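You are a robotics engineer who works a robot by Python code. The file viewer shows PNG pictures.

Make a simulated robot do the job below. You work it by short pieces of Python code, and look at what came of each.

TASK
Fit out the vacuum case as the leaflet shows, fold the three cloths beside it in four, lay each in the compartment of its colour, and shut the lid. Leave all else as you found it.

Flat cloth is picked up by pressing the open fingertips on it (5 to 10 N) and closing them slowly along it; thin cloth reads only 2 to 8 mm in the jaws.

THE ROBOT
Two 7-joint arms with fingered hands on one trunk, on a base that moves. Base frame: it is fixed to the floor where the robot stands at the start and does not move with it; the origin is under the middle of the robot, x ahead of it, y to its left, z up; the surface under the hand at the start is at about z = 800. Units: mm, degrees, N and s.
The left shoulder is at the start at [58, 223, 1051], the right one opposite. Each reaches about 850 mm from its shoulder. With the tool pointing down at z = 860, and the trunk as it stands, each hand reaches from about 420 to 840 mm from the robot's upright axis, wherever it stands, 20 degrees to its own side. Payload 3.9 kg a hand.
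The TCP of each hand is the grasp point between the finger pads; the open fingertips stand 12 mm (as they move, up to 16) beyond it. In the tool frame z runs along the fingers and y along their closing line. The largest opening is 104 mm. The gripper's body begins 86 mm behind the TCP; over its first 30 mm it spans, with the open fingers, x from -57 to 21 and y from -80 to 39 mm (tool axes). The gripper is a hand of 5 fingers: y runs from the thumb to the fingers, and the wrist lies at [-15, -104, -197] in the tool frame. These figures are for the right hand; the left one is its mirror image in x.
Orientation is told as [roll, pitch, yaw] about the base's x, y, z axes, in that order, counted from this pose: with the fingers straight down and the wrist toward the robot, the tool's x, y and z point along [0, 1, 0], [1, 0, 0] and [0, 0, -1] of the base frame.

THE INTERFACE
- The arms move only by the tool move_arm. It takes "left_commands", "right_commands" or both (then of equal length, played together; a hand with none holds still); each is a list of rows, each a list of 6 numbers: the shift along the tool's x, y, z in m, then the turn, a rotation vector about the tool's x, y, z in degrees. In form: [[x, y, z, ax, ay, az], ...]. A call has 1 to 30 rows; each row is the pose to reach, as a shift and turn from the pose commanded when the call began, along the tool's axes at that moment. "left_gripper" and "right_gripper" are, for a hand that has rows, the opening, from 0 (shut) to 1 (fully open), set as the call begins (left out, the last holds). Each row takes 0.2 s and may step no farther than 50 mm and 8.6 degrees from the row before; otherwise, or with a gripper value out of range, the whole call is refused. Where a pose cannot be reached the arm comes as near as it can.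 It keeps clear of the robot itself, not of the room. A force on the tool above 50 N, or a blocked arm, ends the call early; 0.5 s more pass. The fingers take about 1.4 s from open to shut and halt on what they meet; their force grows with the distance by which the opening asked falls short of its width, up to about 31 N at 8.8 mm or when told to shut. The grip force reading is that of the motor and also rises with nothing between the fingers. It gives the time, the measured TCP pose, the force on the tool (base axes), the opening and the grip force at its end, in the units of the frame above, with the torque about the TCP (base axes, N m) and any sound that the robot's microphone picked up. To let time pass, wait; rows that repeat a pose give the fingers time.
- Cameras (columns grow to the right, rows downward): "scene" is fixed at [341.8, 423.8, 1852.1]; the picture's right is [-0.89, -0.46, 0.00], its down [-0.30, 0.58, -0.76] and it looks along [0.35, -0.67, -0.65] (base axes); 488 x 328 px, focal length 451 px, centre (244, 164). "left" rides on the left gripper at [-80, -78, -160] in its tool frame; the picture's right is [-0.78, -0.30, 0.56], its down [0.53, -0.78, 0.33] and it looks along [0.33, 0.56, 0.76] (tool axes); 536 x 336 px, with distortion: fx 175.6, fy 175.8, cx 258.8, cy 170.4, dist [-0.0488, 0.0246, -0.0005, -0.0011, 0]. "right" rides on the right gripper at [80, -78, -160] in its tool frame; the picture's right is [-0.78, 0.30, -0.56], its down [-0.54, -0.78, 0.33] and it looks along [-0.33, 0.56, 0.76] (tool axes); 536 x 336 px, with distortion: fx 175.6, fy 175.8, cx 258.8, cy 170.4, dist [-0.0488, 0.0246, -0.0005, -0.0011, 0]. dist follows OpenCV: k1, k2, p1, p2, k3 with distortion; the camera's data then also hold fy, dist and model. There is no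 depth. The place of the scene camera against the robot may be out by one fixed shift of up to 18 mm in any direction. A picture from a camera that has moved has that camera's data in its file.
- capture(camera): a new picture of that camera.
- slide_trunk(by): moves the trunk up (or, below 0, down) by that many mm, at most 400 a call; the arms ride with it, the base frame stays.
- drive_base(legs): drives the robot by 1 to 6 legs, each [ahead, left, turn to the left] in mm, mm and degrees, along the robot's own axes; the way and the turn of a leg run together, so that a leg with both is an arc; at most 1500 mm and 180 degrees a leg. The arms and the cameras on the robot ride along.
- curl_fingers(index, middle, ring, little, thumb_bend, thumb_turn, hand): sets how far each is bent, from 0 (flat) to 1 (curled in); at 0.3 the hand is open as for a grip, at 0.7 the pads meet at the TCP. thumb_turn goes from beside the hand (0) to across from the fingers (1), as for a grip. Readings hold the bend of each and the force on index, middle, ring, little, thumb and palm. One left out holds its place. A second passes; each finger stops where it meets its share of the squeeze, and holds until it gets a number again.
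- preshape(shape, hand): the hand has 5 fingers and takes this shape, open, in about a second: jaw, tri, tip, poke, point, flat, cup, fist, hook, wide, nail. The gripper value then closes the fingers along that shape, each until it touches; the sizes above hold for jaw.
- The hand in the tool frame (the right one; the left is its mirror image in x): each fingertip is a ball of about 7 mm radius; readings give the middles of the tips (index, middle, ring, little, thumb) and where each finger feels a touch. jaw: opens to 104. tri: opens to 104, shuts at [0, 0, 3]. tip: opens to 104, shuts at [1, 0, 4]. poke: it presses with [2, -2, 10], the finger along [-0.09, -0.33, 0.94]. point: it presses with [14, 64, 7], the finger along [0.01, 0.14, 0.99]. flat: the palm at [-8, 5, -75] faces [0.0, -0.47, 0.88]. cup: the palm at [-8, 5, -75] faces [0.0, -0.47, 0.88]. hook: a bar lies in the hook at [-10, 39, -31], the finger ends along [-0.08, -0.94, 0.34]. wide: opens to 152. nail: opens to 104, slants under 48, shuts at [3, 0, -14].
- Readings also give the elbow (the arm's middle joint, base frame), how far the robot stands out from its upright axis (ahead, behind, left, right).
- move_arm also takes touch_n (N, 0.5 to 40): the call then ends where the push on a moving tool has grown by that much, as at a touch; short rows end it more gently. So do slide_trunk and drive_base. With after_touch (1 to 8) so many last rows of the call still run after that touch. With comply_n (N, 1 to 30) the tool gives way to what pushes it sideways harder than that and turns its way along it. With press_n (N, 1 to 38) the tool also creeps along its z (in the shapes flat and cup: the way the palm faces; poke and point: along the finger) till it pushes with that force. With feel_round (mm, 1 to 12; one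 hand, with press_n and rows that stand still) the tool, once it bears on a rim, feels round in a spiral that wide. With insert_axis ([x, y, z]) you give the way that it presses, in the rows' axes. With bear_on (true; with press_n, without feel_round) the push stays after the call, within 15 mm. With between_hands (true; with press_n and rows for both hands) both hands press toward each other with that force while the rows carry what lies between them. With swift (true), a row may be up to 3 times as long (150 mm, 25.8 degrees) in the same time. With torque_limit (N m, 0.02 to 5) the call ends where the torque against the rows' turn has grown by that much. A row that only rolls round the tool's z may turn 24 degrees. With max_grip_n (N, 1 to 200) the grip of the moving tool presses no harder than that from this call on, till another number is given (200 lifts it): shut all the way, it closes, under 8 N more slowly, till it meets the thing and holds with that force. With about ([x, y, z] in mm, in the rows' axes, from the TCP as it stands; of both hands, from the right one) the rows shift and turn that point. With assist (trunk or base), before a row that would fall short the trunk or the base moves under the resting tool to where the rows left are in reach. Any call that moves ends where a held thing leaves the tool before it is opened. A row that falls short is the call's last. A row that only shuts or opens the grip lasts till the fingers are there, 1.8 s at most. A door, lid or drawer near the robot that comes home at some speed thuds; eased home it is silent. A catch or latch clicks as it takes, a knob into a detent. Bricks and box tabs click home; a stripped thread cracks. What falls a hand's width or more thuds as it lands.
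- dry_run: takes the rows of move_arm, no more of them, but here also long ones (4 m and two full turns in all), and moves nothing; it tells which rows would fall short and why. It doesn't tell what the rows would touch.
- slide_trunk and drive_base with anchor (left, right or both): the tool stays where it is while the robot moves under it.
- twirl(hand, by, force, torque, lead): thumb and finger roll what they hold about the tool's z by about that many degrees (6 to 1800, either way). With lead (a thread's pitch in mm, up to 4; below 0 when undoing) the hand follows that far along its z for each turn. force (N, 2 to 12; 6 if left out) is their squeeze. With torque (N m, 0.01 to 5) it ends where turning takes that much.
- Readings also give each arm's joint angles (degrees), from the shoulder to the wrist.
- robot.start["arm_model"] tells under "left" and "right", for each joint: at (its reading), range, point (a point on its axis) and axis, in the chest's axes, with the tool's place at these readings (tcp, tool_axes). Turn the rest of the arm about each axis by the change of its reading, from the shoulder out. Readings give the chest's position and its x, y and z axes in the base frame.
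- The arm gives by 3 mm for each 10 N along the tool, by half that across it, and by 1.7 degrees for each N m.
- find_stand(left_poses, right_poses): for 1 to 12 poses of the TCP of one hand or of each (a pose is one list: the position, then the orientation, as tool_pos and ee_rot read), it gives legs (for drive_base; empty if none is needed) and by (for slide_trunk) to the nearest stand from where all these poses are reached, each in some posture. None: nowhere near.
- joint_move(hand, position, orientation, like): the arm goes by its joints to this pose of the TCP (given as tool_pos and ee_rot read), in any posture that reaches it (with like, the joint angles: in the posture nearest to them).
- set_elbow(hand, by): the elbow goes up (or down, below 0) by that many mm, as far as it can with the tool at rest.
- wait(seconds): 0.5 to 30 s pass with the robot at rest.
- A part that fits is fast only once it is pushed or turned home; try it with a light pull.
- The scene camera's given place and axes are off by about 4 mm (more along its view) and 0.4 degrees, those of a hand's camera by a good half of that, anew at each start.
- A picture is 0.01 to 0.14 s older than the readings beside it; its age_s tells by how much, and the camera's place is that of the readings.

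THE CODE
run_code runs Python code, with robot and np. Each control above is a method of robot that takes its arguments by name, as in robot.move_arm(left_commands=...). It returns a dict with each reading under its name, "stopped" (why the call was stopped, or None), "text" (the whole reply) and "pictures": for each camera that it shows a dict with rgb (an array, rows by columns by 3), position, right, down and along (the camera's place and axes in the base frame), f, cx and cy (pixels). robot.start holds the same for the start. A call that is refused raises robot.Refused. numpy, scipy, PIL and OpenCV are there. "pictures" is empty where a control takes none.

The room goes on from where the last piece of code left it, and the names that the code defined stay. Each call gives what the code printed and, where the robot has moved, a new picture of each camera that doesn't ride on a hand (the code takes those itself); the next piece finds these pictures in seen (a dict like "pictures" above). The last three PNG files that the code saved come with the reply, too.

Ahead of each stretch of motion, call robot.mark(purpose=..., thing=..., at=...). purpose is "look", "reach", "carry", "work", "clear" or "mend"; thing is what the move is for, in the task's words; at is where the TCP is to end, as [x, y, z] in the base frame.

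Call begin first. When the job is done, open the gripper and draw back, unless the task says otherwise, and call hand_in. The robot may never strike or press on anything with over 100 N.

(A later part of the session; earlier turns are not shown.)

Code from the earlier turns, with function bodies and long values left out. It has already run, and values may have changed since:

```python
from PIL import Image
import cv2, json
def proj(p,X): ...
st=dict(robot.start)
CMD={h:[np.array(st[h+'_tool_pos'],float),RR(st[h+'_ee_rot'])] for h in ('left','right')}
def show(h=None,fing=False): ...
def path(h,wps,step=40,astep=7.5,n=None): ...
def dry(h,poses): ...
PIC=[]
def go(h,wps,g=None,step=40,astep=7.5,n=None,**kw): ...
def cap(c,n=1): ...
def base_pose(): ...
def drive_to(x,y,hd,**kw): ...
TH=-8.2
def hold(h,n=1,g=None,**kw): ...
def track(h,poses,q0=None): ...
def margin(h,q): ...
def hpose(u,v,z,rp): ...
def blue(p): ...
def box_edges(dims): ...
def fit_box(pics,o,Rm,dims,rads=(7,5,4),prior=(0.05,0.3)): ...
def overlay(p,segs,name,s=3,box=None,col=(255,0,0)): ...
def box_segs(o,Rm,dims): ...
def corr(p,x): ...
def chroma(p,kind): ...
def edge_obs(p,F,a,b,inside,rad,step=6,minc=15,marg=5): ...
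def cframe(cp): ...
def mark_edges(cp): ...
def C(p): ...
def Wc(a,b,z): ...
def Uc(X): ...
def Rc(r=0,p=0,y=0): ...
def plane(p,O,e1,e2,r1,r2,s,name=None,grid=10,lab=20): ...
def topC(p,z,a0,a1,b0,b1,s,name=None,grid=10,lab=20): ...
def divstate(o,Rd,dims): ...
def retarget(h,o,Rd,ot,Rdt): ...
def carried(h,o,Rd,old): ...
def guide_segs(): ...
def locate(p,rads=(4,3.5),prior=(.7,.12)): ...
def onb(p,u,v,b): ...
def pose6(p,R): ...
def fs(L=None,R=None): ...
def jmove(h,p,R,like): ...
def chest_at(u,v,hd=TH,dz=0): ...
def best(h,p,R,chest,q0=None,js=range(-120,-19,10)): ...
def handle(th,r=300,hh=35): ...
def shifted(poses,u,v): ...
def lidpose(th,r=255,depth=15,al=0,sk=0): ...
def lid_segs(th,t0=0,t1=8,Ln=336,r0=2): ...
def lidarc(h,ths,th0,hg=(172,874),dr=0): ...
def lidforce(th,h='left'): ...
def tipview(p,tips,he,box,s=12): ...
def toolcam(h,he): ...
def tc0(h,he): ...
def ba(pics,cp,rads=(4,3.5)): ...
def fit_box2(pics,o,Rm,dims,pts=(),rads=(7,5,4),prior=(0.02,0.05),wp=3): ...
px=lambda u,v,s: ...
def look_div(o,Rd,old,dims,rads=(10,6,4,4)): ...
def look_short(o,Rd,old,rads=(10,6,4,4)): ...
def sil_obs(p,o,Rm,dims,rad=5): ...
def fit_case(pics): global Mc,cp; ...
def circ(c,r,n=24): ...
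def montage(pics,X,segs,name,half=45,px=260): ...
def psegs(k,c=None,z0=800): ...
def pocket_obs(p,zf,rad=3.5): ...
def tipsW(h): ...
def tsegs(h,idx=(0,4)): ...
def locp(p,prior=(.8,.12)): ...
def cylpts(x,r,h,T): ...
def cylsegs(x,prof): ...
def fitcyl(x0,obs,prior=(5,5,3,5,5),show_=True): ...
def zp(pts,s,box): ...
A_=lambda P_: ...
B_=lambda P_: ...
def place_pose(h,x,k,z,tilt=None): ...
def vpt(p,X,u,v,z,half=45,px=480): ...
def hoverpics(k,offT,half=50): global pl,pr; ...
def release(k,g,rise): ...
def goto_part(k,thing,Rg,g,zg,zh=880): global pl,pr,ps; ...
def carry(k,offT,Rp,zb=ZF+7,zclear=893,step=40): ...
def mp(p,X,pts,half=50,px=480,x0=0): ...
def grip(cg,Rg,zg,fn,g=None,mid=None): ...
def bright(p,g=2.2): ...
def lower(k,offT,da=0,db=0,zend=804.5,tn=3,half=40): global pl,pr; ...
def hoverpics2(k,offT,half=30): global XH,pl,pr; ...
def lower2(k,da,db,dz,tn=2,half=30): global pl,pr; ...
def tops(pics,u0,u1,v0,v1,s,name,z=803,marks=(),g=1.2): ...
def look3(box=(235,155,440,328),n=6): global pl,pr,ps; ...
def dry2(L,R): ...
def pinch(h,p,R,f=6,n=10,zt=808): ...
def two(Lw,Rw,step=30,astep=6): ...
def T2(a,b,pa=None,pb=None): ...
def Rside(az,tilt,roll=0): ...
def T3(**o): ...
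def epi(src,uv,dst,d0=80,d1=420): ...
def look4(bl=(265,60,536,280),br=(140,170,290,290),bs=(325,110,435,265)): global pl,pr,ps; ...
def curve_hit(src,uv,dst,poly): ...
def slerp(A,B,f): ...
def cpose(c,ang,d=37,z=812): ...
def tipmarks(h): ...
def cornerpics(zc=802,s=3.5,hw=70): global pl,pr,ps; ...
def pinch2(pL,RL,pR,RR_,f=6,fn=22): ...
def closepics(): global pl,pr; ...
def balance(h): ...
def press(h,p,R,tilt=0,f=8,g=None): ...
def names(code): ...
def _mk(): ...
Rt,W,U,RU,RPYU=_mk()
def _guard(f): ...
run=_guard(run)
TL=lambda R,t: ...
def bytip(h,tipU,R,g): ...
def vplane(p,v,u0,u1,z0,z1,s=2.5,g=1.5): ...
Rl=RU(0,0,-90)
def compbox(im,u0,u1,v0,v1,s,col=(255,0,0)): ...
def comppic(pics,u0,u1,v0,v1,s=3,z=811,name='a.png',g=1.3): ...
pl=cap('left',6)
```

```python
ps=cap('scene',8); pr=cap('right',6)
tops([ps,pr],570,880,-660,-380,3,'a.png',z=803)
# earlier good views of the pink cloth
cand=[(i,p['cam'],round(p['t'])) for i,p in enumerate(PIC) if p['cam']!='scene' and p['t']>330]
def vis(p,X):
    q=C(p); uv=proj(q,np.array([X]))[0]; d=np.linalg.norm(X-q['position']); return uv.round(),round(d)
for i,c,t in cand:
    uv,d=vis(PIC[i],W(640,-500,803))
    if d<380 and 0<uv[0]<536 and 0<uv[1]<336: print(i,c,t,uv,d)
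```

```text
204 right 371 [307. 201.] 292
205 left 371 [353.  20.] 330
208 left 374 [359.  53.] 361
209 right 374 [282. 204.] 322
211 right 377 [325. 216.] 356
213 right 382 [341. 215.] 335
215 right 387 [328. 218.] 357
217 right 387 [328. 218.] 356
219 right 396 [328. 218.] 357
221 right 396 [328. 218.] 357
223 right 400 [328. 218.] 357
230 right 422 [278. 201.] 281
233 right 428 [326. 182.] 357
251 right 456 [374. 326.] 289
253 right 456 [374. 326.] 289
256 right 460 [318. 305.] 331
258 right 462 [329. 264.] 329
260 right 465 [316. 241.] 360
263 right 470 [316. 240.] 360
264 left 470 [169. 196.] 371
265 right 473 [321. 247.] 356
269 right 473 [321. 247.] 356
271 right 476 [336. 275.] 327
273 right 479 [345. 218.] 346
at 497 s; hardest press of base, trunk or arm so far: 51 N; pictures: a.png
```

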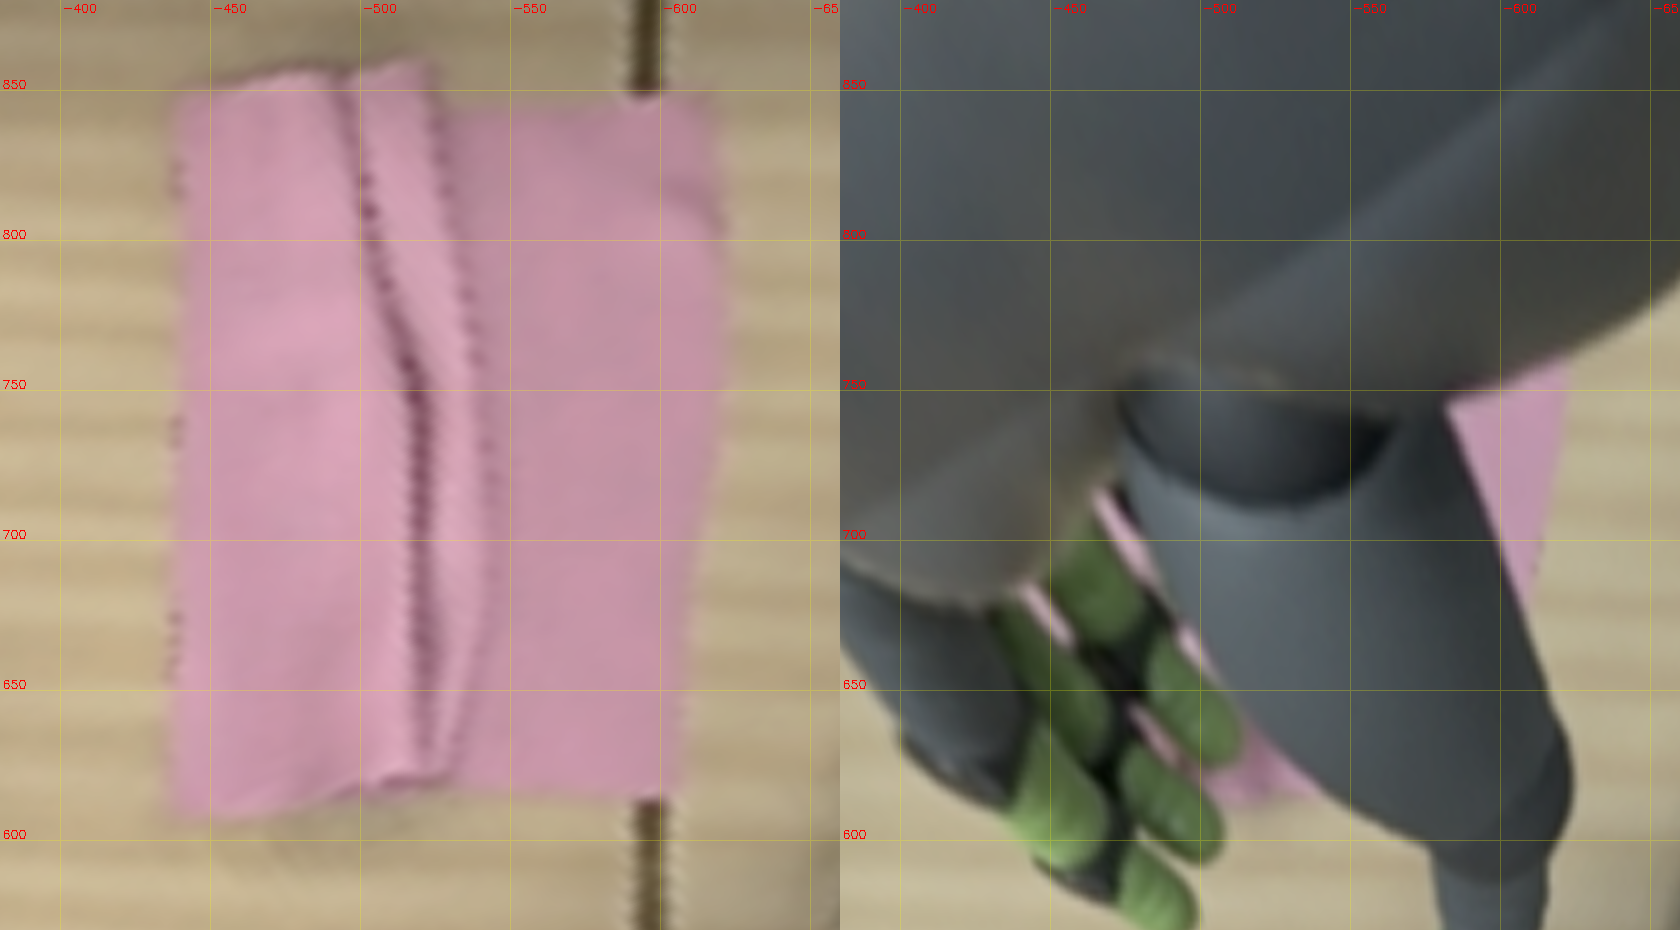

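```python
for i,p in enumerate(PIC):
    if p['cam']!='scene' and 290<p['t']<425: print(i,p['cam'][0],round(p['t'],1),U(p['tool'][0]).round(),RPYU(p['tool'][1]))
print(st['robot stands out'] if 'robot stands out' in st else [k for k in st])
```

```text
141 l 292.7 [544. 425. 974.] [-10.3   0.4 -54.7]
143 r 292.7 [369. 145. 923.] [ 0.2 -0.1 48.1]
144 l 295.4 [559.   7. 974.] [-10.3   0.3 -55.1]
145 r 295.4 [ 382. -274.  923.] [ 0.2  0.  47.6]
146 r 297.7 [ 645. -415.  842.] [0.1 0.  4.1]
148 l 297.7 [559.   3. 974.] [-10.2   0.4 -55.2]
149 r 303.6 [ 651. -412.  813.] [ 0.2 -0.3  4.1]
150 r 305.0 [ 634. -423.  852.] [-0.2  0.3  4.1]
151 l 305.0 [559.   3. 974.] [-10.2   0.4 -55.2]
153 r 306.9 [ 500. -511.  884.] [ 0.   0.3 21.7]
154 l 306.9 [558.   4. 974.] [-10.2   0.4 -55.2]
156 r 312.0 [ 500. -511.  883.] [ 0.1  0.2 21.7]
157 l 312.0 [ 456. -430.  843.] [  0.2   0.2 -40.2]
159 r 317.5 [ 500. -511.  883.] [ 0.1  0.2 21.7]
160 l 317.5 [ 457. -431.  813.] [  0.1   0.  -40.2]
161 r 322.8 [ 440. -467. 1038.] [ 0.1  0.3 31.6]
162 l 322.8 [ 439. -329. 1038.] [  0.2   0.2 -39.7]
164 r 322.8 [ 440. -467. 1038.] [ 0.1  0.3 31.6]
165 l 322.8 [ 439. -329. 1038.] [  0.2   0.2 -39.7]
167 r 339.3 [ 521. -424. 1092.] [ -0.5  -0.2 -35.3]
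168 l 339.3 [ 409. -330.  913.] [-69.9   0.   54.9]
170 r 339.3 [ 521. -424. 1092.] [ -0.5  -0.2 -35.3]
171 l 339.3 [ 409. -330.  913.] [-69.9   0.   54.9]
173 r 341.7 [ 506. -430. 1163.] [ -0.1   0.2 -12.1]
174 l 341.7 [ 404. -330.  933.] [-69.9   0.   54.9]
176 r 341.7 [ 506. -430. 1163.] [ -0.1   0.2 -12.1]
177 l 341.7 [ 404. -330.  933.] [-69.9   0.   54.9]
179 r 344.7 [ 505. -430. 1162.] [ -0.2   0.1 -35.2]
180 l 344.7 [ 444. -351. 1048.] [-81.8   0.2  62. ]
182 r 347.9 [ 505. -430. 1162.] [ -0.2   0.3 -35.2]
183 l 347.9 [ 492. -386. 1104.] [-81.8   0.2  61.9]
185 r 350.3 [ 505. -430. 1162.] [ -0.2   0.3 -35.2]
186 l 350.3 [ 497. -359. 1010.] [-81.8   0.2  61.9]
188 r 350.3 [ 505. -430. 1162.] [ -0.2   0.3 -35.2]
189 l 350.3 [ 497. -359. 1010.] [-81.8   0.2  61.9]
191 r 354.4 [ 505. -429. 1162.] [ -0.2   0.3 -35.2]
192 l 354.4 [ 502. -368.  986.] [-81.8   0.2  61.9]
194 r 355.7 [ 505. -429. 1162.] [ -0.2   0.3 -35.2]
195 r 357.1 [ 505. -429. 1162.] [ -0.2   0.3 -35.2]
196 l 357.1 [ 512. -375.  975.] [-81.8   0.2  61.9]
198 r 364.7 [ 471. -456. 1073.] [ 0.2  0.1 21.8]
199 l 364.7 [ 469. -271. 1076.] [  0.1   0.  -24.9]
201 r 364.7 [ 471. -456. 1073.] [ 0.2  0.1 21.8]
202 l 364.7 [ 469. -271. 1076.] [  0.1   0.  -24.9]
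204 r 371.4 [ 550. -431.  824.] [ 0.1  0.1 21.8]
205 l 371.4 [ 571. -239.  827.] [  0.   -0.2 -24.8]
208 l 373.7 [ 575. -238.  880.] [  0.   -0.2 -24.8]
209 r 373.7 [ 550. -442.  877.] [ 0.2  0.1 21.7]
210 l 377.2 [ 390. -219.  847.] [  0.2  -0.2 -44.7]
211 r 377.2 [ 460. -483.  845.] [ 0.1  0.3 61.8]
212 l 382.1 [ 389. -222.  812.] [  0.3  -0.1 -44.7]
213 r 382.1 [ 462. -480.  812.] [ 0.   0.  61.8]
214 l 387.2 [ 392. -222.  845.] [  0.1   0.2 -44.6]
215 r 387.2 [ 458. -478.  845.] [ 0.2  0.2 61.7]
216 l 387.2 [ 392. -222.  845.] [  0.1   0.2 -44.6]
217 r 387.2 [ 458. -478.  845.] [ 0.2  0.2 61.7]
218 l 395.8 [ 385. -227.  813.] [ -0.2   0.6 -45. ]
219 r 395.8 [ 457. -478.  844.] [ 0.1  0.2 61.8]
220 l 395.8 [ 385. -227.  813.] [ -0.2   0.6 -45. ]
221 r 395.8 [ 457. -478.  844.] [ 0.1  0.2 61.8]
222 l 400.1 [ 389. -228.  842.] [ -0.2   0.4 -45. ]
223 r 400.1 [ 458. -477.  844.] [ 0.2  0.2 61.7]
224 r 404.9 [ 411. -489. 1062.] [ 0.1  0.1 45.1]
225 l 404.9 [ 412. -222. 1062.] [ -0.2   0.4 -45. ]
227 r 404.9 [ 411. -489. 1062.] [ 0.1  0.1 45.1]
228 l 404.9 [ 412. -222. 1062.] [ -0.2   0.4 -45. ]
230 r 422.5 [ 565. -489.  849.] [ 0.2  0.1 45.1]
231 l 422.5 [ 565. -226.  846.] [ -0.2   0.5 -45.1]
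['stopped', 'text', 'time_s', 'left_tool_pos', 'left_ee_rot', 'left_contact_force', 'left_wrist_torque', 'left_opening', 'left_grip_force', 'left_shape', 'left_bend', 'left_finger forces', 'left_fingertips', 'left_joint angles', 'left_elbow', 'right_tool_pos', 'right_ee_rot', 'right_contact_force', 'right_wrist_torque', 'right_opening', 'right_grip_force', 'right_shape', 'right_bend', 'right_finger forces', 'right_fingertips', 'right_joint angles', 'right_elbow', 'trunk travel left (down, up)', 'robot x, y, heading', 'stands out', 'chest position', 'chest axes', 'pictures', 'arm_model', "right joints allow a turn about the tool's z of", 'right_touch', 'stopped in row 7 (right hand)', 'left_mean force', 'right_mean force', "left joints allow a turn about the tool's z of", 'left_touch', 'stopped in row 8 (left hand)', 'stopped in row 6 (left hand)', 'stopped in row 10 (left hand)', 'stopped in row 4 (right hand)', 'the right upper arm leant on something, up to 17 N', 'stops so far', 'stopped in row 14 (right hand)', 'stopped in row 9 (left hand)', 'stopped in row 5 (left hand)', 'stopped in row 13 (left hand)', 'stopped in row 6 (right hand)', 'the left forearm leant on something, up to 51 N', 'hardest press of base, trunk or arm so far']
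at 497 s; hardest press of base, trunk or arm so far: 51 N; pictures: none, as the robot has not moved
```

```python
print(st['stands out'], U(np.r_[base_pose()[:2],0]))
pLc,RLc=cpose((606,-435),-45,45); pRc,RRc=W(646,-568,812),RU(0,0,28)
print(U(pLc))
tests={'Lp':('left',pLc,RLc),'Rp':('right',pRc,RRc),'Rp2':('right',W(635,-545,812),RU(0,0,45)),
 'Lhi':('left',W(375,-240,1035),RU(0,0,-45)),'Rhi':('right',W(375,-502,1035),RU(0,0,45)),
 'Lhi2':('left',W(395,-240,1035),RU(0,0,-45)),'Rhi2':('right',W(395,-502,1035),RU(0,0,45)),
 'Llo':('left',W(452,-240,821),RU(0,0,-45)),'Rlo':('right',W(446,-502,821),RU(0,0,45))}
for b in [(-80,-361),(-40,-380),(-20,-400),(0,-400),(20,-400)]:
    ch=chest_at(*b); print(b,{k:best(h,p,R,ch)[0] for k,(h,p,R) in tests.items()})
```

```text
[648.0, 421.0, 590.0, 518.0] [ -79.94369048 -360.89195939    0.        ]
[ 637.81980515 -466.81980515  812.        ]
(-80, -361) {'Lp': -999, 'Rp': 47, 'Rp2': 42, 'Lhi': 30, 'Rhi': 30, 'Lhi2': 35, 'Rhi2': 34, 'Llo': 39, 'Rlo': 37}
(-40, -380) {'Lp': 20, 'Rp': 57, 'Rp2': 56, 'Lhi': 23, 'Rhi': 23, 'Lhi2': 26, 'Rhi2': 26, 'Llo': 30, 'Rlo': 28}
(-20, -400) {'Lp': 28, 'Rp': 59, 'Rp2': 57, 'Lhi': 19, 'Rhi': 19, 'Lhi2': 23, 'Rhi2': 23, 'Llo': 25, 'Rlo': 24}
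(0, -400) {'Lp': 31, 'Rp': 60, 'Rp2': 60, 'Lhi': 15, 'Rhi': 16, 'Lhi2': 19, 'Rhi2': 19, 'Llo': 21, 'Rlo': 20}
(20, -400) {'Lp': 34, 'Rp': 58, 'Rp2': 61, 'Lhi': 12, 'Rhi': 12, 'Lhi2': 15, 'Rhi2': 16, 'Llo': 17, 'Rlo': 16}
at 497 s; hardest press of base, trunk or arm so far: 51 N; pictures: none, as the robot has not moved
```

```python
robot.mark(purpose='reach',thing='pink cloth',at=list(map(float,pLc)))
b=W(-25,-385,0); drive_to(b[0],b[1],TH)
L=path('left',[(W(500,-200,945),RU(0,0,-62),45),(W(600,-420,900),RU(0,0,-47),45),(np.r_[pLc[:2],850],RLc,30)])
print(len(L),dry('left',L)[:200])
run(L=L,lg=0.42)
cornerpics(); ps=cap('scene',6)
Image.fromarray(np.vstack([cv2.resize(bright(p,1.3)['rgb'],None,fx=2,fy=2,interpolation=cv2.INTER_CUBIC) for p in(pl,pr)])).save('c.png')
```

```text
left [448.2, -62.1, 929.6] [0.1, 0.0, -87.9] F [-0.6, 0.0, -0.5] T [0.03, -0.04, -0.03] open 24.5 grip 0.1 q [79.5, 68.5, -50.0, 82.9, 114.1, -94.6, -62.0]
right [465.5, -664.1, 920.7] [-0.2, 0.5, 61.7] F [0.0, -0.6, -0.3] T [0.01, -0.02, 0.03] open 47.0 grip 0.1 q [92.9, 45.7, -68.8, 79.1, 104.6, -76.3, -38.0]
  t 498.5 stopped None base [-77.7, -376.2, -8.1] chest [-60.7, -379.0, 1064.7]
14 every row is in reach
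left fingertips at the last pose, as now bent (base frame): [[571.0, -571.0, 846.0], [584.0, -560.0, 846.0], [598.0, -551.0, 850.0], [611.0, -543.0, 862.0], [553.0, -536.0, 847.0
left [563.3, -553.3, 849.4] [0.2, 0.0, -53.1] F [-0.5, -0.4, 0.1] T [-0.01, 0.03, 0.01] open 43.5 grip 0.1 q [89.4, 1.5, -71.1, 52.5, 68.7, -61.4, 3.2]
  t 502.5 stopped None base [-77.8, -376.1, -8.1] chest [-61.4, -381.4, 1063.7]
  >> left joints allow a turn about the tool's z of: [30.0, -80.0] | hardest press of base, trunk or arm so far: 51 N | stops so far: 3, the hardest at 54 N
at 503 s; hardest press of base, trunk or arm so far: 51 N; pictures: scene, a.png, c.png
```

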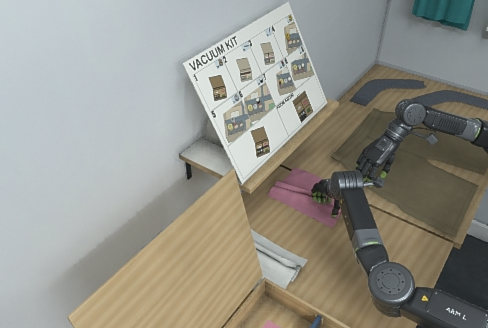

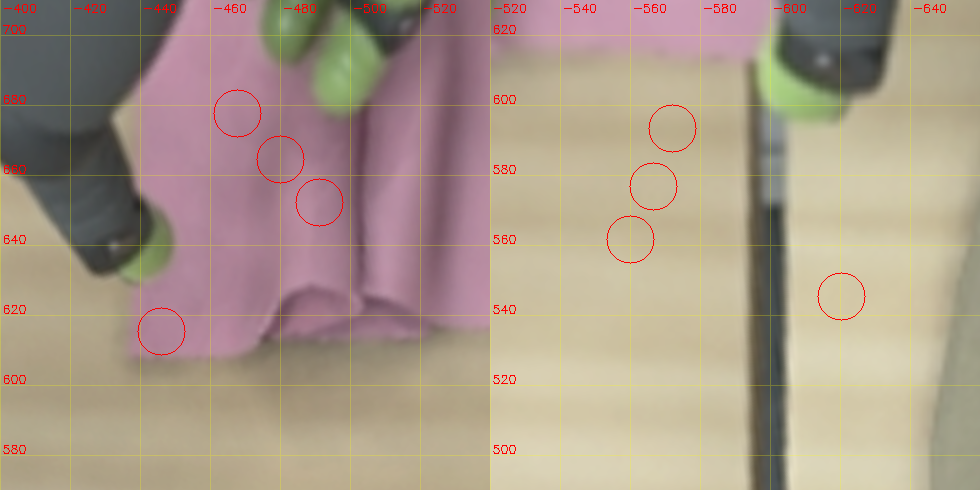

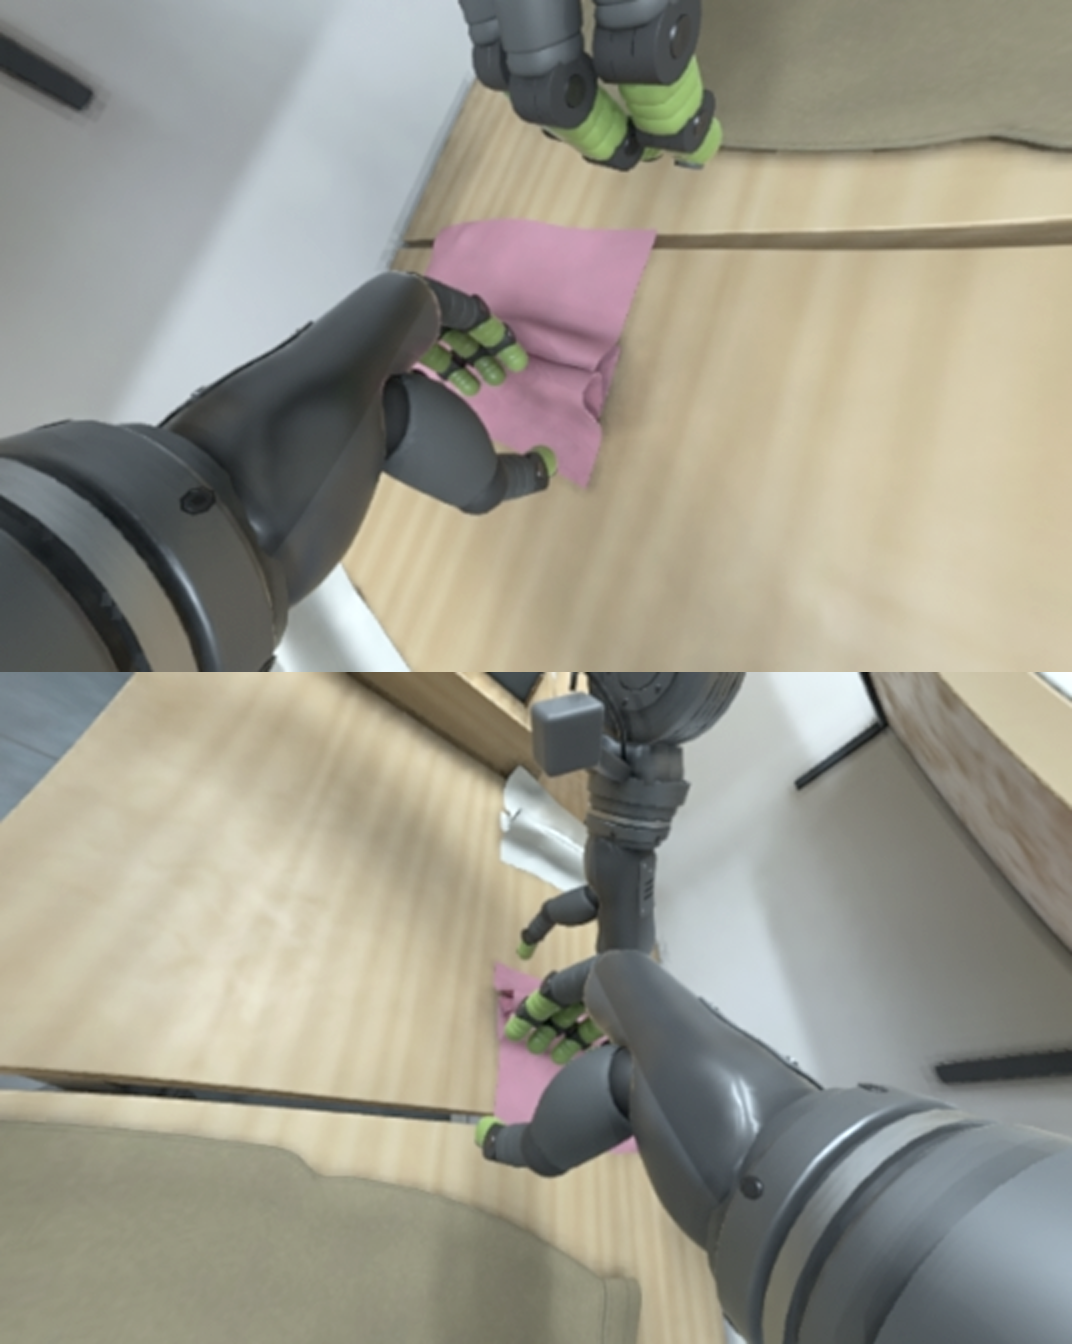

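```python
pLc,RLc=W(641.5,-454,812),RU(0,0,-28)
robot.mark(purpose='reach',thing='pink cloth',at=list(map(float,pLc)))
press('left',pLc,RLc,tilt=0.6,f=8,g=0.37)
cornerpics()
```

```text
>> left joints allow a turn about the tool's z of: [40.0, -60.0] | hardest press of base, trunk or arm so far: 51 N | stops so far: 3, the hardest at 54 N
  >> left joints allow a turn about the tool's z of: [40.0, -60.0] | hardest press of base, trunk or arm so far: 51 N | stops so far: 3, the hardest at 54 N
left [571.5, -542.4, 812.5] [0.1, -0.2, -36.2] F [2.2, -1.7, 7.8] T [-0.17, -0.14, 0.07] open 34.5 grip 0.0 q [86.3, 2.7, -75.1, 56.9, 55.3, -60.9, 27.3]
   tips [[-4.8, 23.1, 2.4], [10.8, 24.6, 2.8], [27.5, 21.4, 0.1], [43.4, 22.9, -11.8], [-0.8, -15.9, 0.8]] ff [0.1, 0.1, 0.1, 0.1, 0.0, 0.1] bend [0.59, 0.58, 0.59, 0.59, 0.6, 1.0]
  t 505.1 stopped None base [-77.8, -376.1, -8.1] chest [-60.7, -381.8, 1064.8]
balance (4.9, array([-11.,  43.]))
at 505 s; hardest press of base, trunk or arm so far: 51 N; pictures: scene, a.png
```

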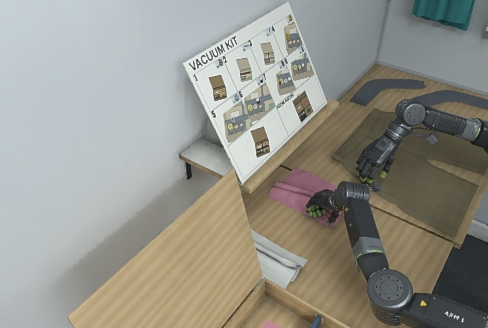

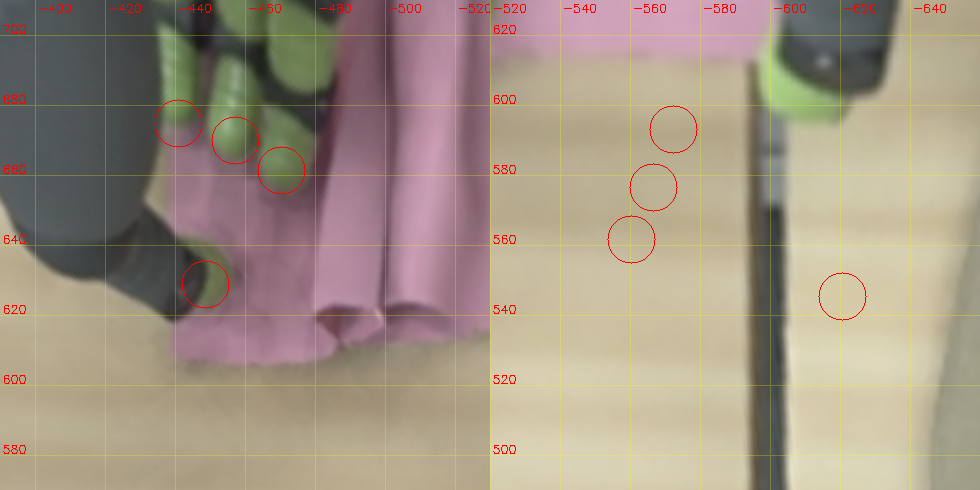

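```python
Image.fromarray(cv2.resize(bright(pl,1.5)['rgb'][150:260,200:320],None,fx=7,fy=7,interpolation=cv2.INTER_CUBIC)).save('a.png')
print(st['text'][:1500]); print(U(CMD['left'][0]),RPYU(CMD['left'][1]))
```

```text
time_s: 505.1
left_tool_pos: [571.5, -542.4, 812.5]
left_ee_rot: [0.1, -0.2, -36.2]
left_contact_force: [2.2, -1.7, 7.8]
left_mean force: [0.86, 0.04, 4.94]
left_wrist_torque: [-0.17, -0.14, 0.07]
left_opening: 34.5
left_grip_force: 0.0
left_shape: jaw
left_bend: [0.59, 0.58, 0.59, 0.59, 0.6, 1.0]
left_finger forces: [0.1, 0.1, 0.1, 0.1, 0.0, 0.1]
left_fingertips: [[-4.8, 23.1, 2.4], [10.8, 24.6, 2.8], [27.5, 21.4, 0.1], [43.4, 22.9, -11.8], [-0.8, -15.9, 0.8]]
left_joint angles: [86.3, 2.7, -75.1, 56.9, 55.3, -60.9, 27.3]
left_elbow: [325.9, -216.2, 988.5]
right_tool_pos: [465.8, -665.3, 918.2]
right_ee_rot: [-0.1, 0.3, 61.7]
right_contact_force: [-0.9, 0.6, 0.7]
right_mean force: [-0.13, -0.04, -0.14]
right_wrist_torque: [-0.02, -0.01, -0.03]
right_opening: 47.0
right_grip_force: 0.1
right_shape: jaw
right_bend: [0.51, 0.52, 0.52, 0.52, 0.52, 1.0]
right_finger forces: [0.1, 0.1, 0.0, 0.0, 0.1, 0.1]
right_fingertips: [[5.7, 31.6, 4.3], [-10.7, 30.8, 4.4], [-28.1, 31.3, -0.2], [-43.0, 34.0, -11.2], [0.2, -30.6, 3.0]]
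right_joint angles: [92.9, 45.6, -68.8, 79.1, 104.6, -76.3, -37.9]
right_elbow: [151.5, -856.6, 1039.4]
left joints allow a turn about the tool's z of: [40.0, -60.0]
trunk travel left (down, up): [-182.0, 209.0]
robot x, y, heading: [-77.8, -376.1, -8.1]
stands out: [732.0, 421.0, 293.0, 521.0]
chest position: [-60.7, -381.8, 1064.8]
chest axes: [[0.9774, -0.14, -0.1585], [0.142, 0.9899, 0.0015], [0.1567, -0.024, 0.9874]]
hardest press of base, trunk or arm so fa
[ 643.01904961 -455.34219203  812.5       ] [  0.1  -0.2 -28. ]
at 505 s; hardest press of base, trunk or arm so far: 51 N; pictures: a.png
```

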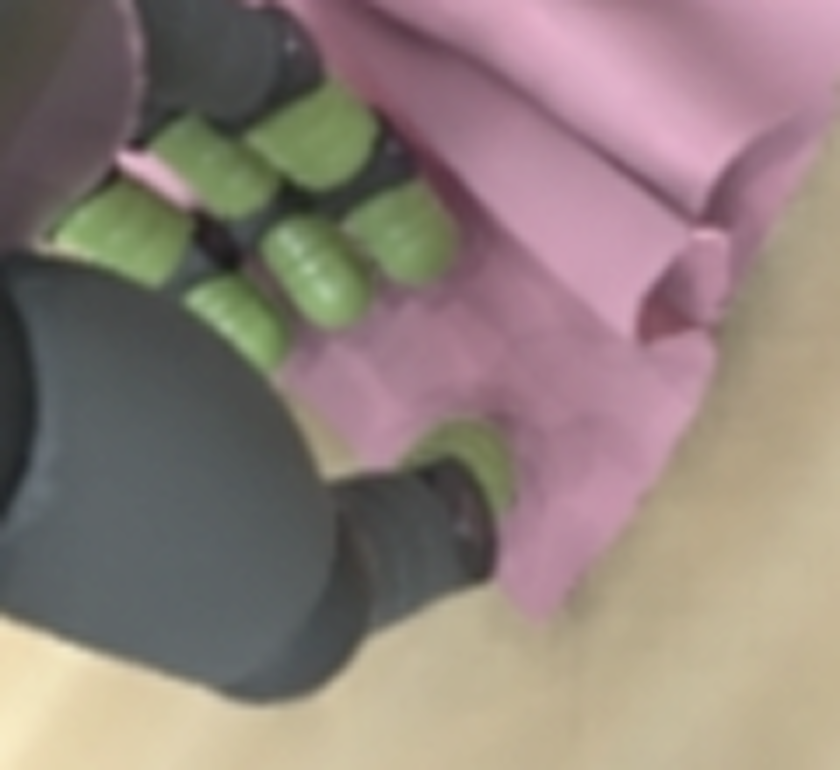

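```python
robot.mark(purpose='work',thing='pink cloth (pinch left corner)',at=list(map(float,CMD['left'][0])))
hold('left',10,g=0,press_n=7,max_grip_n=15,quiet=True); show('left',True)
pl=cap('left',6)
Image.fromarray(cv2.resize(bright(pl,1.5)['rgb'][150:260,200:320],None,fx=7,fy=7,interpolation=cv2.INTER_CUBIC)).save('a.png')
```

```text
>> left joints allow a turn about the tool's z of: [40.0, -60.0] | hardest press of base, trunk or arm so far: 51 N | stops so far: 3, the hardest at 54 N
left [570.0, -541.6, 812.9] [0.1, 0.2, -36.3] F [-0.1, 0.5, 6.5] T [-0.04, -0.03, 0.0] open 0.0 grip 14.9 q [86.5, 2.5, -75.0, 56.5, 55.6, -61.2, 26.8]
   tips [[-6.7, 4.1, 4.2], [10.5, 0.3, 4.5], [28.8, 0.2, 1.0], [43.3, 2.1, -12.1], [1.4, 0.6, 2.7]] ff [0.1, 0.0, 0.0, 0.0, 0.0, 0.0] bend [0.7, 0.72, 0.72, 0.72, 0.7, 1.0]
  t 507.8 stopped None base [-77.9, -376.1, -8.1] chest [-61.0, -381.6, 1064.7]
at 508 s; hardest press of base, trunk or arm so far: 51 N; pictures: scene, a.png
```

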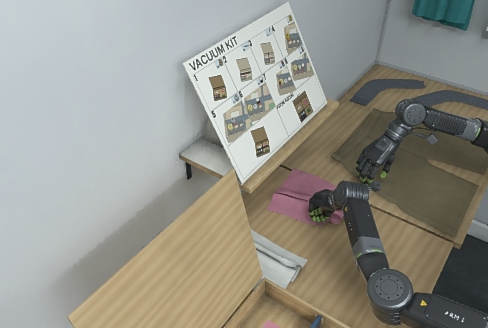

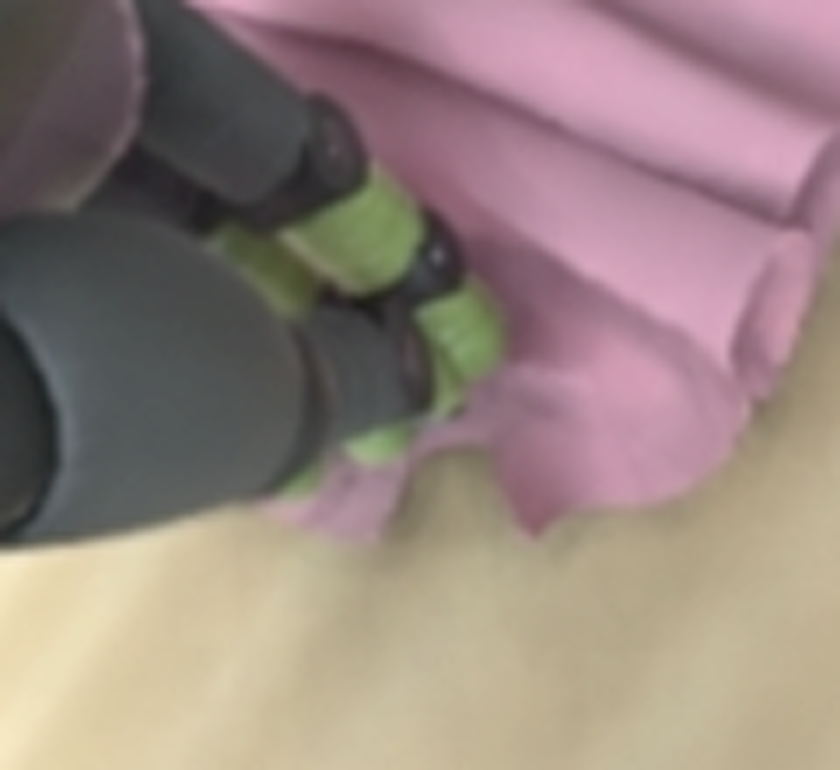

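```python
robot.mark(purpose='work',thing='pink cloth (draw the pleats open)',at=list(map(float,W(630,-440,840))))
go('left',[(W(636,-448,838),RLc,9)],quiet=True); show('left',True)
pl=cap('left',6); pr=cap('right',6)
Image.fromarray(np.hstack([cv2.resize(bright(pl,1.5)['rgb'][150:260,200:320],None,fx=7,fy=7,interpolation=cv2.INTER_CUBIC),cv2.resize(bright(pr,1.5)['rgb'][100:210,210:330],None,fx=7,fy=7,interpolation=cv2.INTER_CUBIC)])).save('a.png')
```

```text
>> left joints allow a turn about the tool's z of: [50.0, -70.0] | hardest press of base, trunk or arm so far: 51 N | stops so far: 3, the hardest at 54 N
left [566.1, -533.8, 834.4] [0.2, 0.4, -36.2] F [-0.3, -0.3, 0.4] T [0.0, 0.04, -0.01] open 0.0 grip 14.7 q [87.9, 4.4, -73.9, 60.4, 56.2, -64.4, 27.8]
   tips [[-7.1, 6.8, 4.7], [11.0, -0.2, 3.2], [27.8, 0.0, 0.2], [42.8, 3.3, -11.8], [1.0, 0.8, 2.7]] ff [0.0, 0.0, 0.0, 0.0, 0.0, 0.0] bend [0.67, 0.72, 0.71, 0.71, 0.7, 1.0]
  t 509.2 stopped None base [-77.8, -376.2, -8.1] chest [-61.0, -380.9, 1063.9]
at 511 s; hardest press of base, trunk or arm so far: 51 N; pictures: scene, a.png
```

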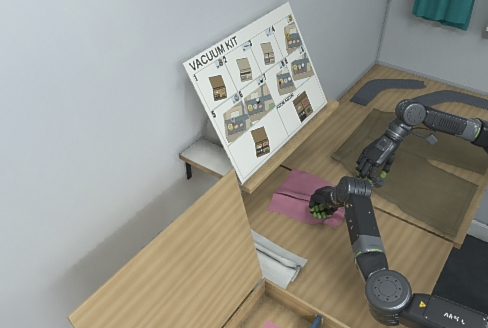

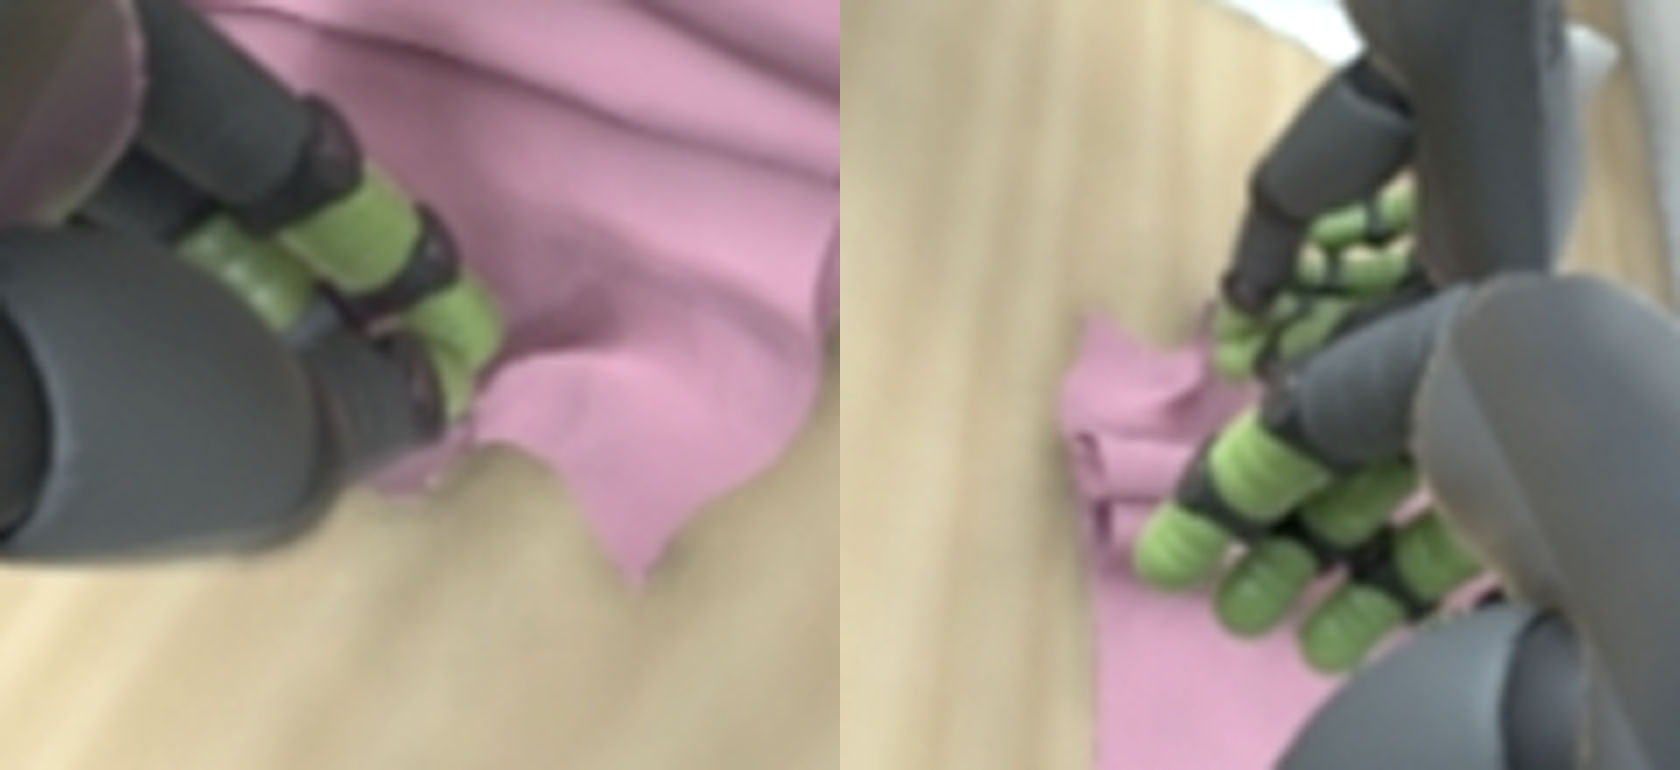

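```python
pe=W(600,-370,860)
robot.mark(purpose='work',thing='pink cloth (draw the pleats open)',at=list(map(float,pe)))
go('left',[(pe,RLc,12)],quiet=True); show('left',True)
pl=cap('left',6); pr=cap('right',6); ps=cap('scene',6)
Image.fromarray(np.hstack([cv2.resize(bright(pl,1.5)['rgb'][100:260,190:350],None,fx=5,fy=5,interpolation=cv2.INTER_CUBIC),cv2.resize(bright(pr,1.5)['rgb'][80:240,190:350],None,fx=5,fy=5,interpolation=cv2.INTER_CUBIC)])).save('a.png')
tops([ps,pl],540,880,-660,-320,2.5,'b.png',z=803)
```

```text
>> left joints allow a turn about the tool's z of: [80.0, -110.0] | hardest press of base, trunk or arm so far: 51 N | stops so far: 3, the hardest at 54 N
left [541.0, -450.6, 856.9] [0.2, 0.4, -36.2] F [-0.5, 0.0, -0.4] T [0.0, 0.01, -0.01] open 0.0 grip 15.1 q [87.1, 20.4, -72.3, 81.6, 58.1, -69.6, 31.4]
   tips [[-7.7, 5.7, 5.0], [11.0, -0.2, 3.2], [27.2, 3.3, 0.7], [42.6, 6.8, -11.9], [1.6, 2.1, 0.5]] ff [0.0, 0.1, 0.0, 0.0, 0.0, 0.0] bend [0.68, 0.72, 0.71, 0.71, 0.7, 1.0]
  t 513.1 stopped None base [-77.8, -376.1, -8.1] chest [-60.4, -380.7, 1064.1]
at 515 s; hardest press of base, trunk or arm so far: 51 N; pictures: scene, a.png, b.png
```

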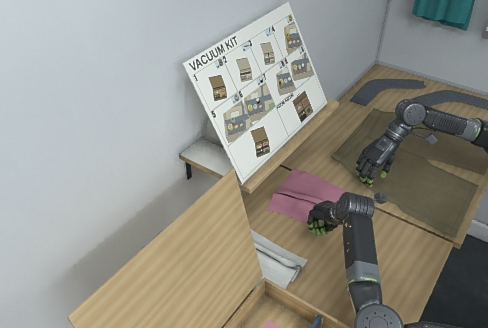

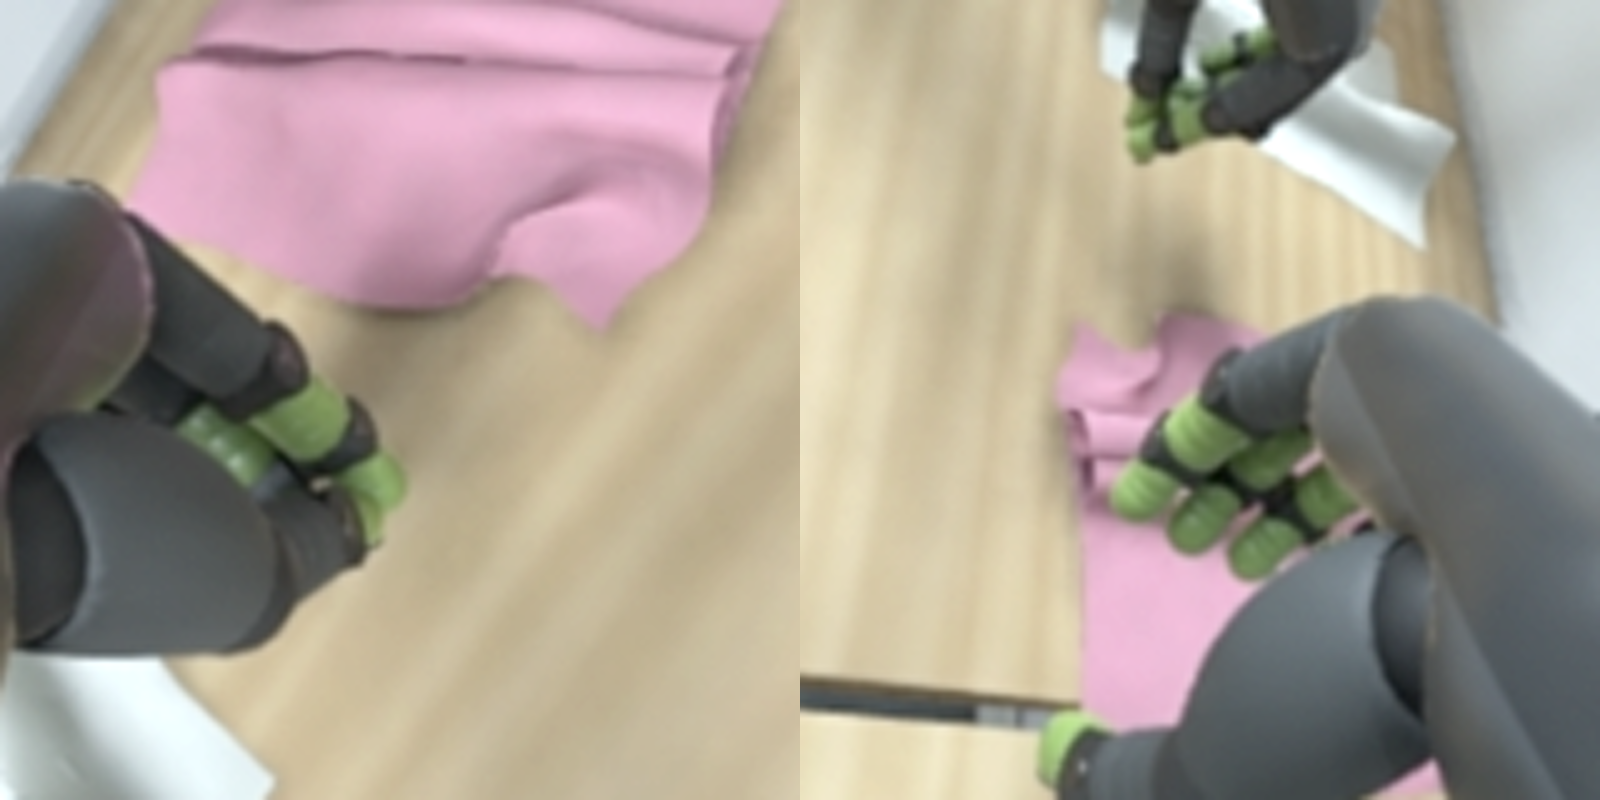

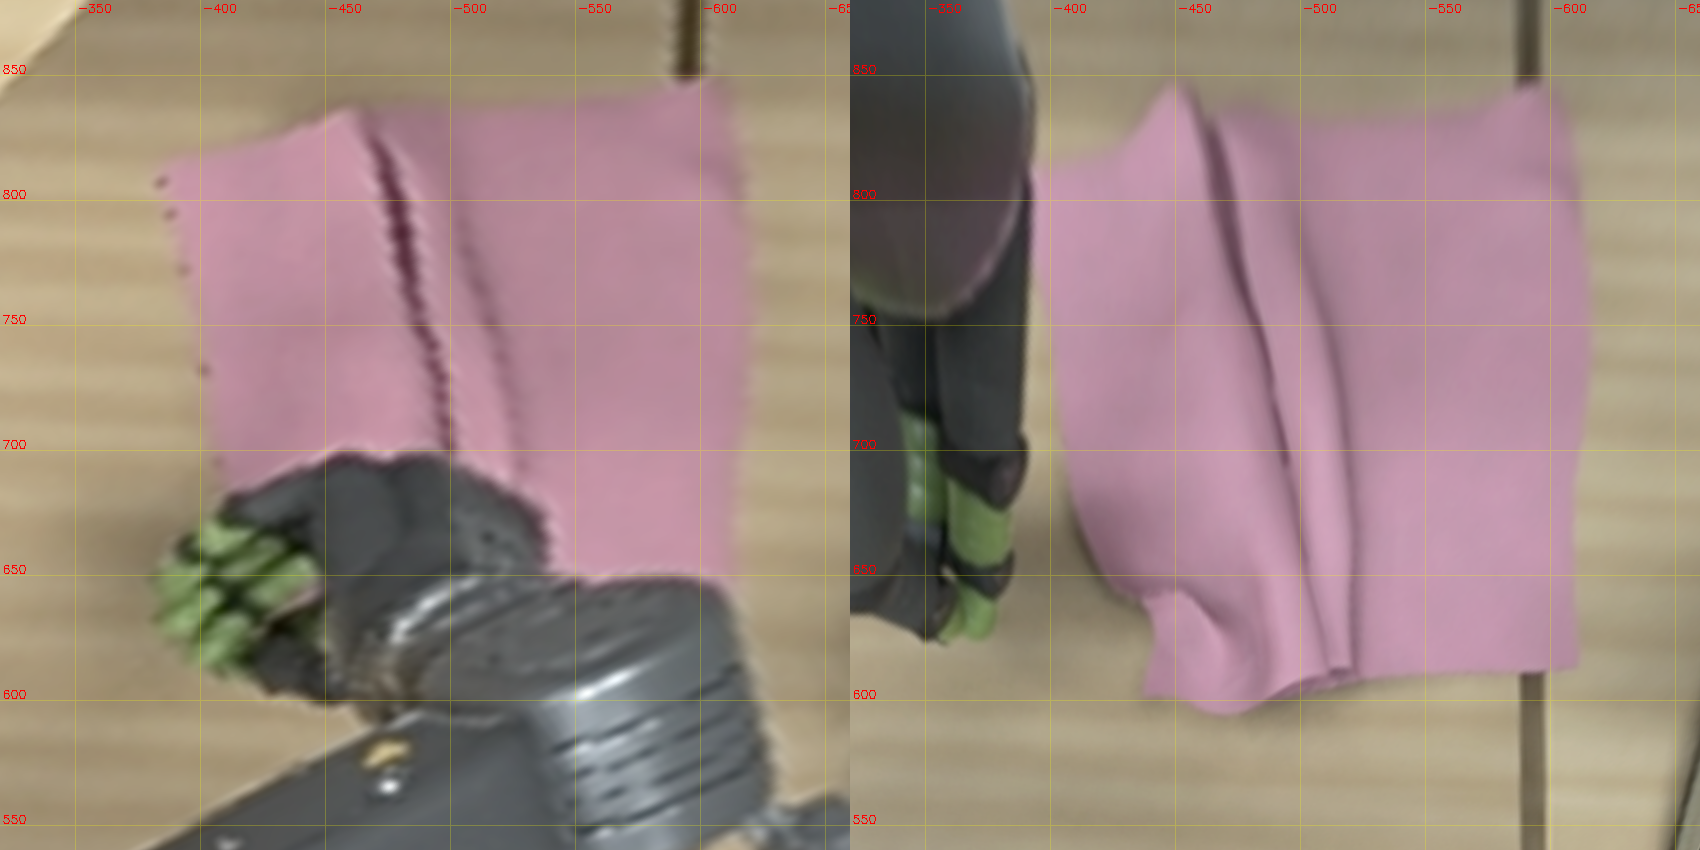

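```python
pLc,RLc=W(641,-458,812),RU(0,0,-27)
robot.mark(purpose='mend',thing='pink cloth (grip left corner anew)',at=list(map(float,pLc)))
go('left',[(np.r_[pLc[:2],848],RLc,25)],g=0.56,quiet=True); show('left',True)
cornerpics()
Image.fromarray(np.hstack([cv2.resize(bright(pl,1.5)['rgb'][130:270,190:330],None,fx=6,fy=6,interpolation=cv2.INTER_CUBIC),cv2.resize(bright(pr,1.5)['rgb'][100:240,190:330],None,fx=6,fy=6,interpolation=cv2.INTER_CUBIC)])).save('b.png')
```

```text
>> left joints allow a turn about the tool's z of: [50.0, -60.0] | hardest press of base, trunk or arm so far: 51 N | stops so far: 3, the hardest at 54 N
left [568.9, -542.4, 844.8] [-0.1, 0.4, -35.3] F [0.3, -0.3, -0.4] T [0.01, 0.01, 0.01] open 56.9 grip 0.1 q [88.7, 2.1, -72.7, 57.4, 55.9, -65.2, 27.6]
   tips [[-6.1, 36.1, 4.5], [10.7, 35.3, 4.1], [27.5, 37.1, 0.1], [43.3, 38.2, -12.1], [0.0, -37.5, 2.2]] ff [0.1, 0.0, 0.0, 0.0, 0.1, 0.0] bend [0.48, 0.47, 0.48, 0.48, 0.48, 1.0]
  t 516.8 stopped None base [-77.8, -376.1, -8.1] chest [-61.0, -381.0, 1064.7]
at 517 s; hardest press of base, trunk or arm so far: 51 N; pictures: scene, a.png, b.png
```

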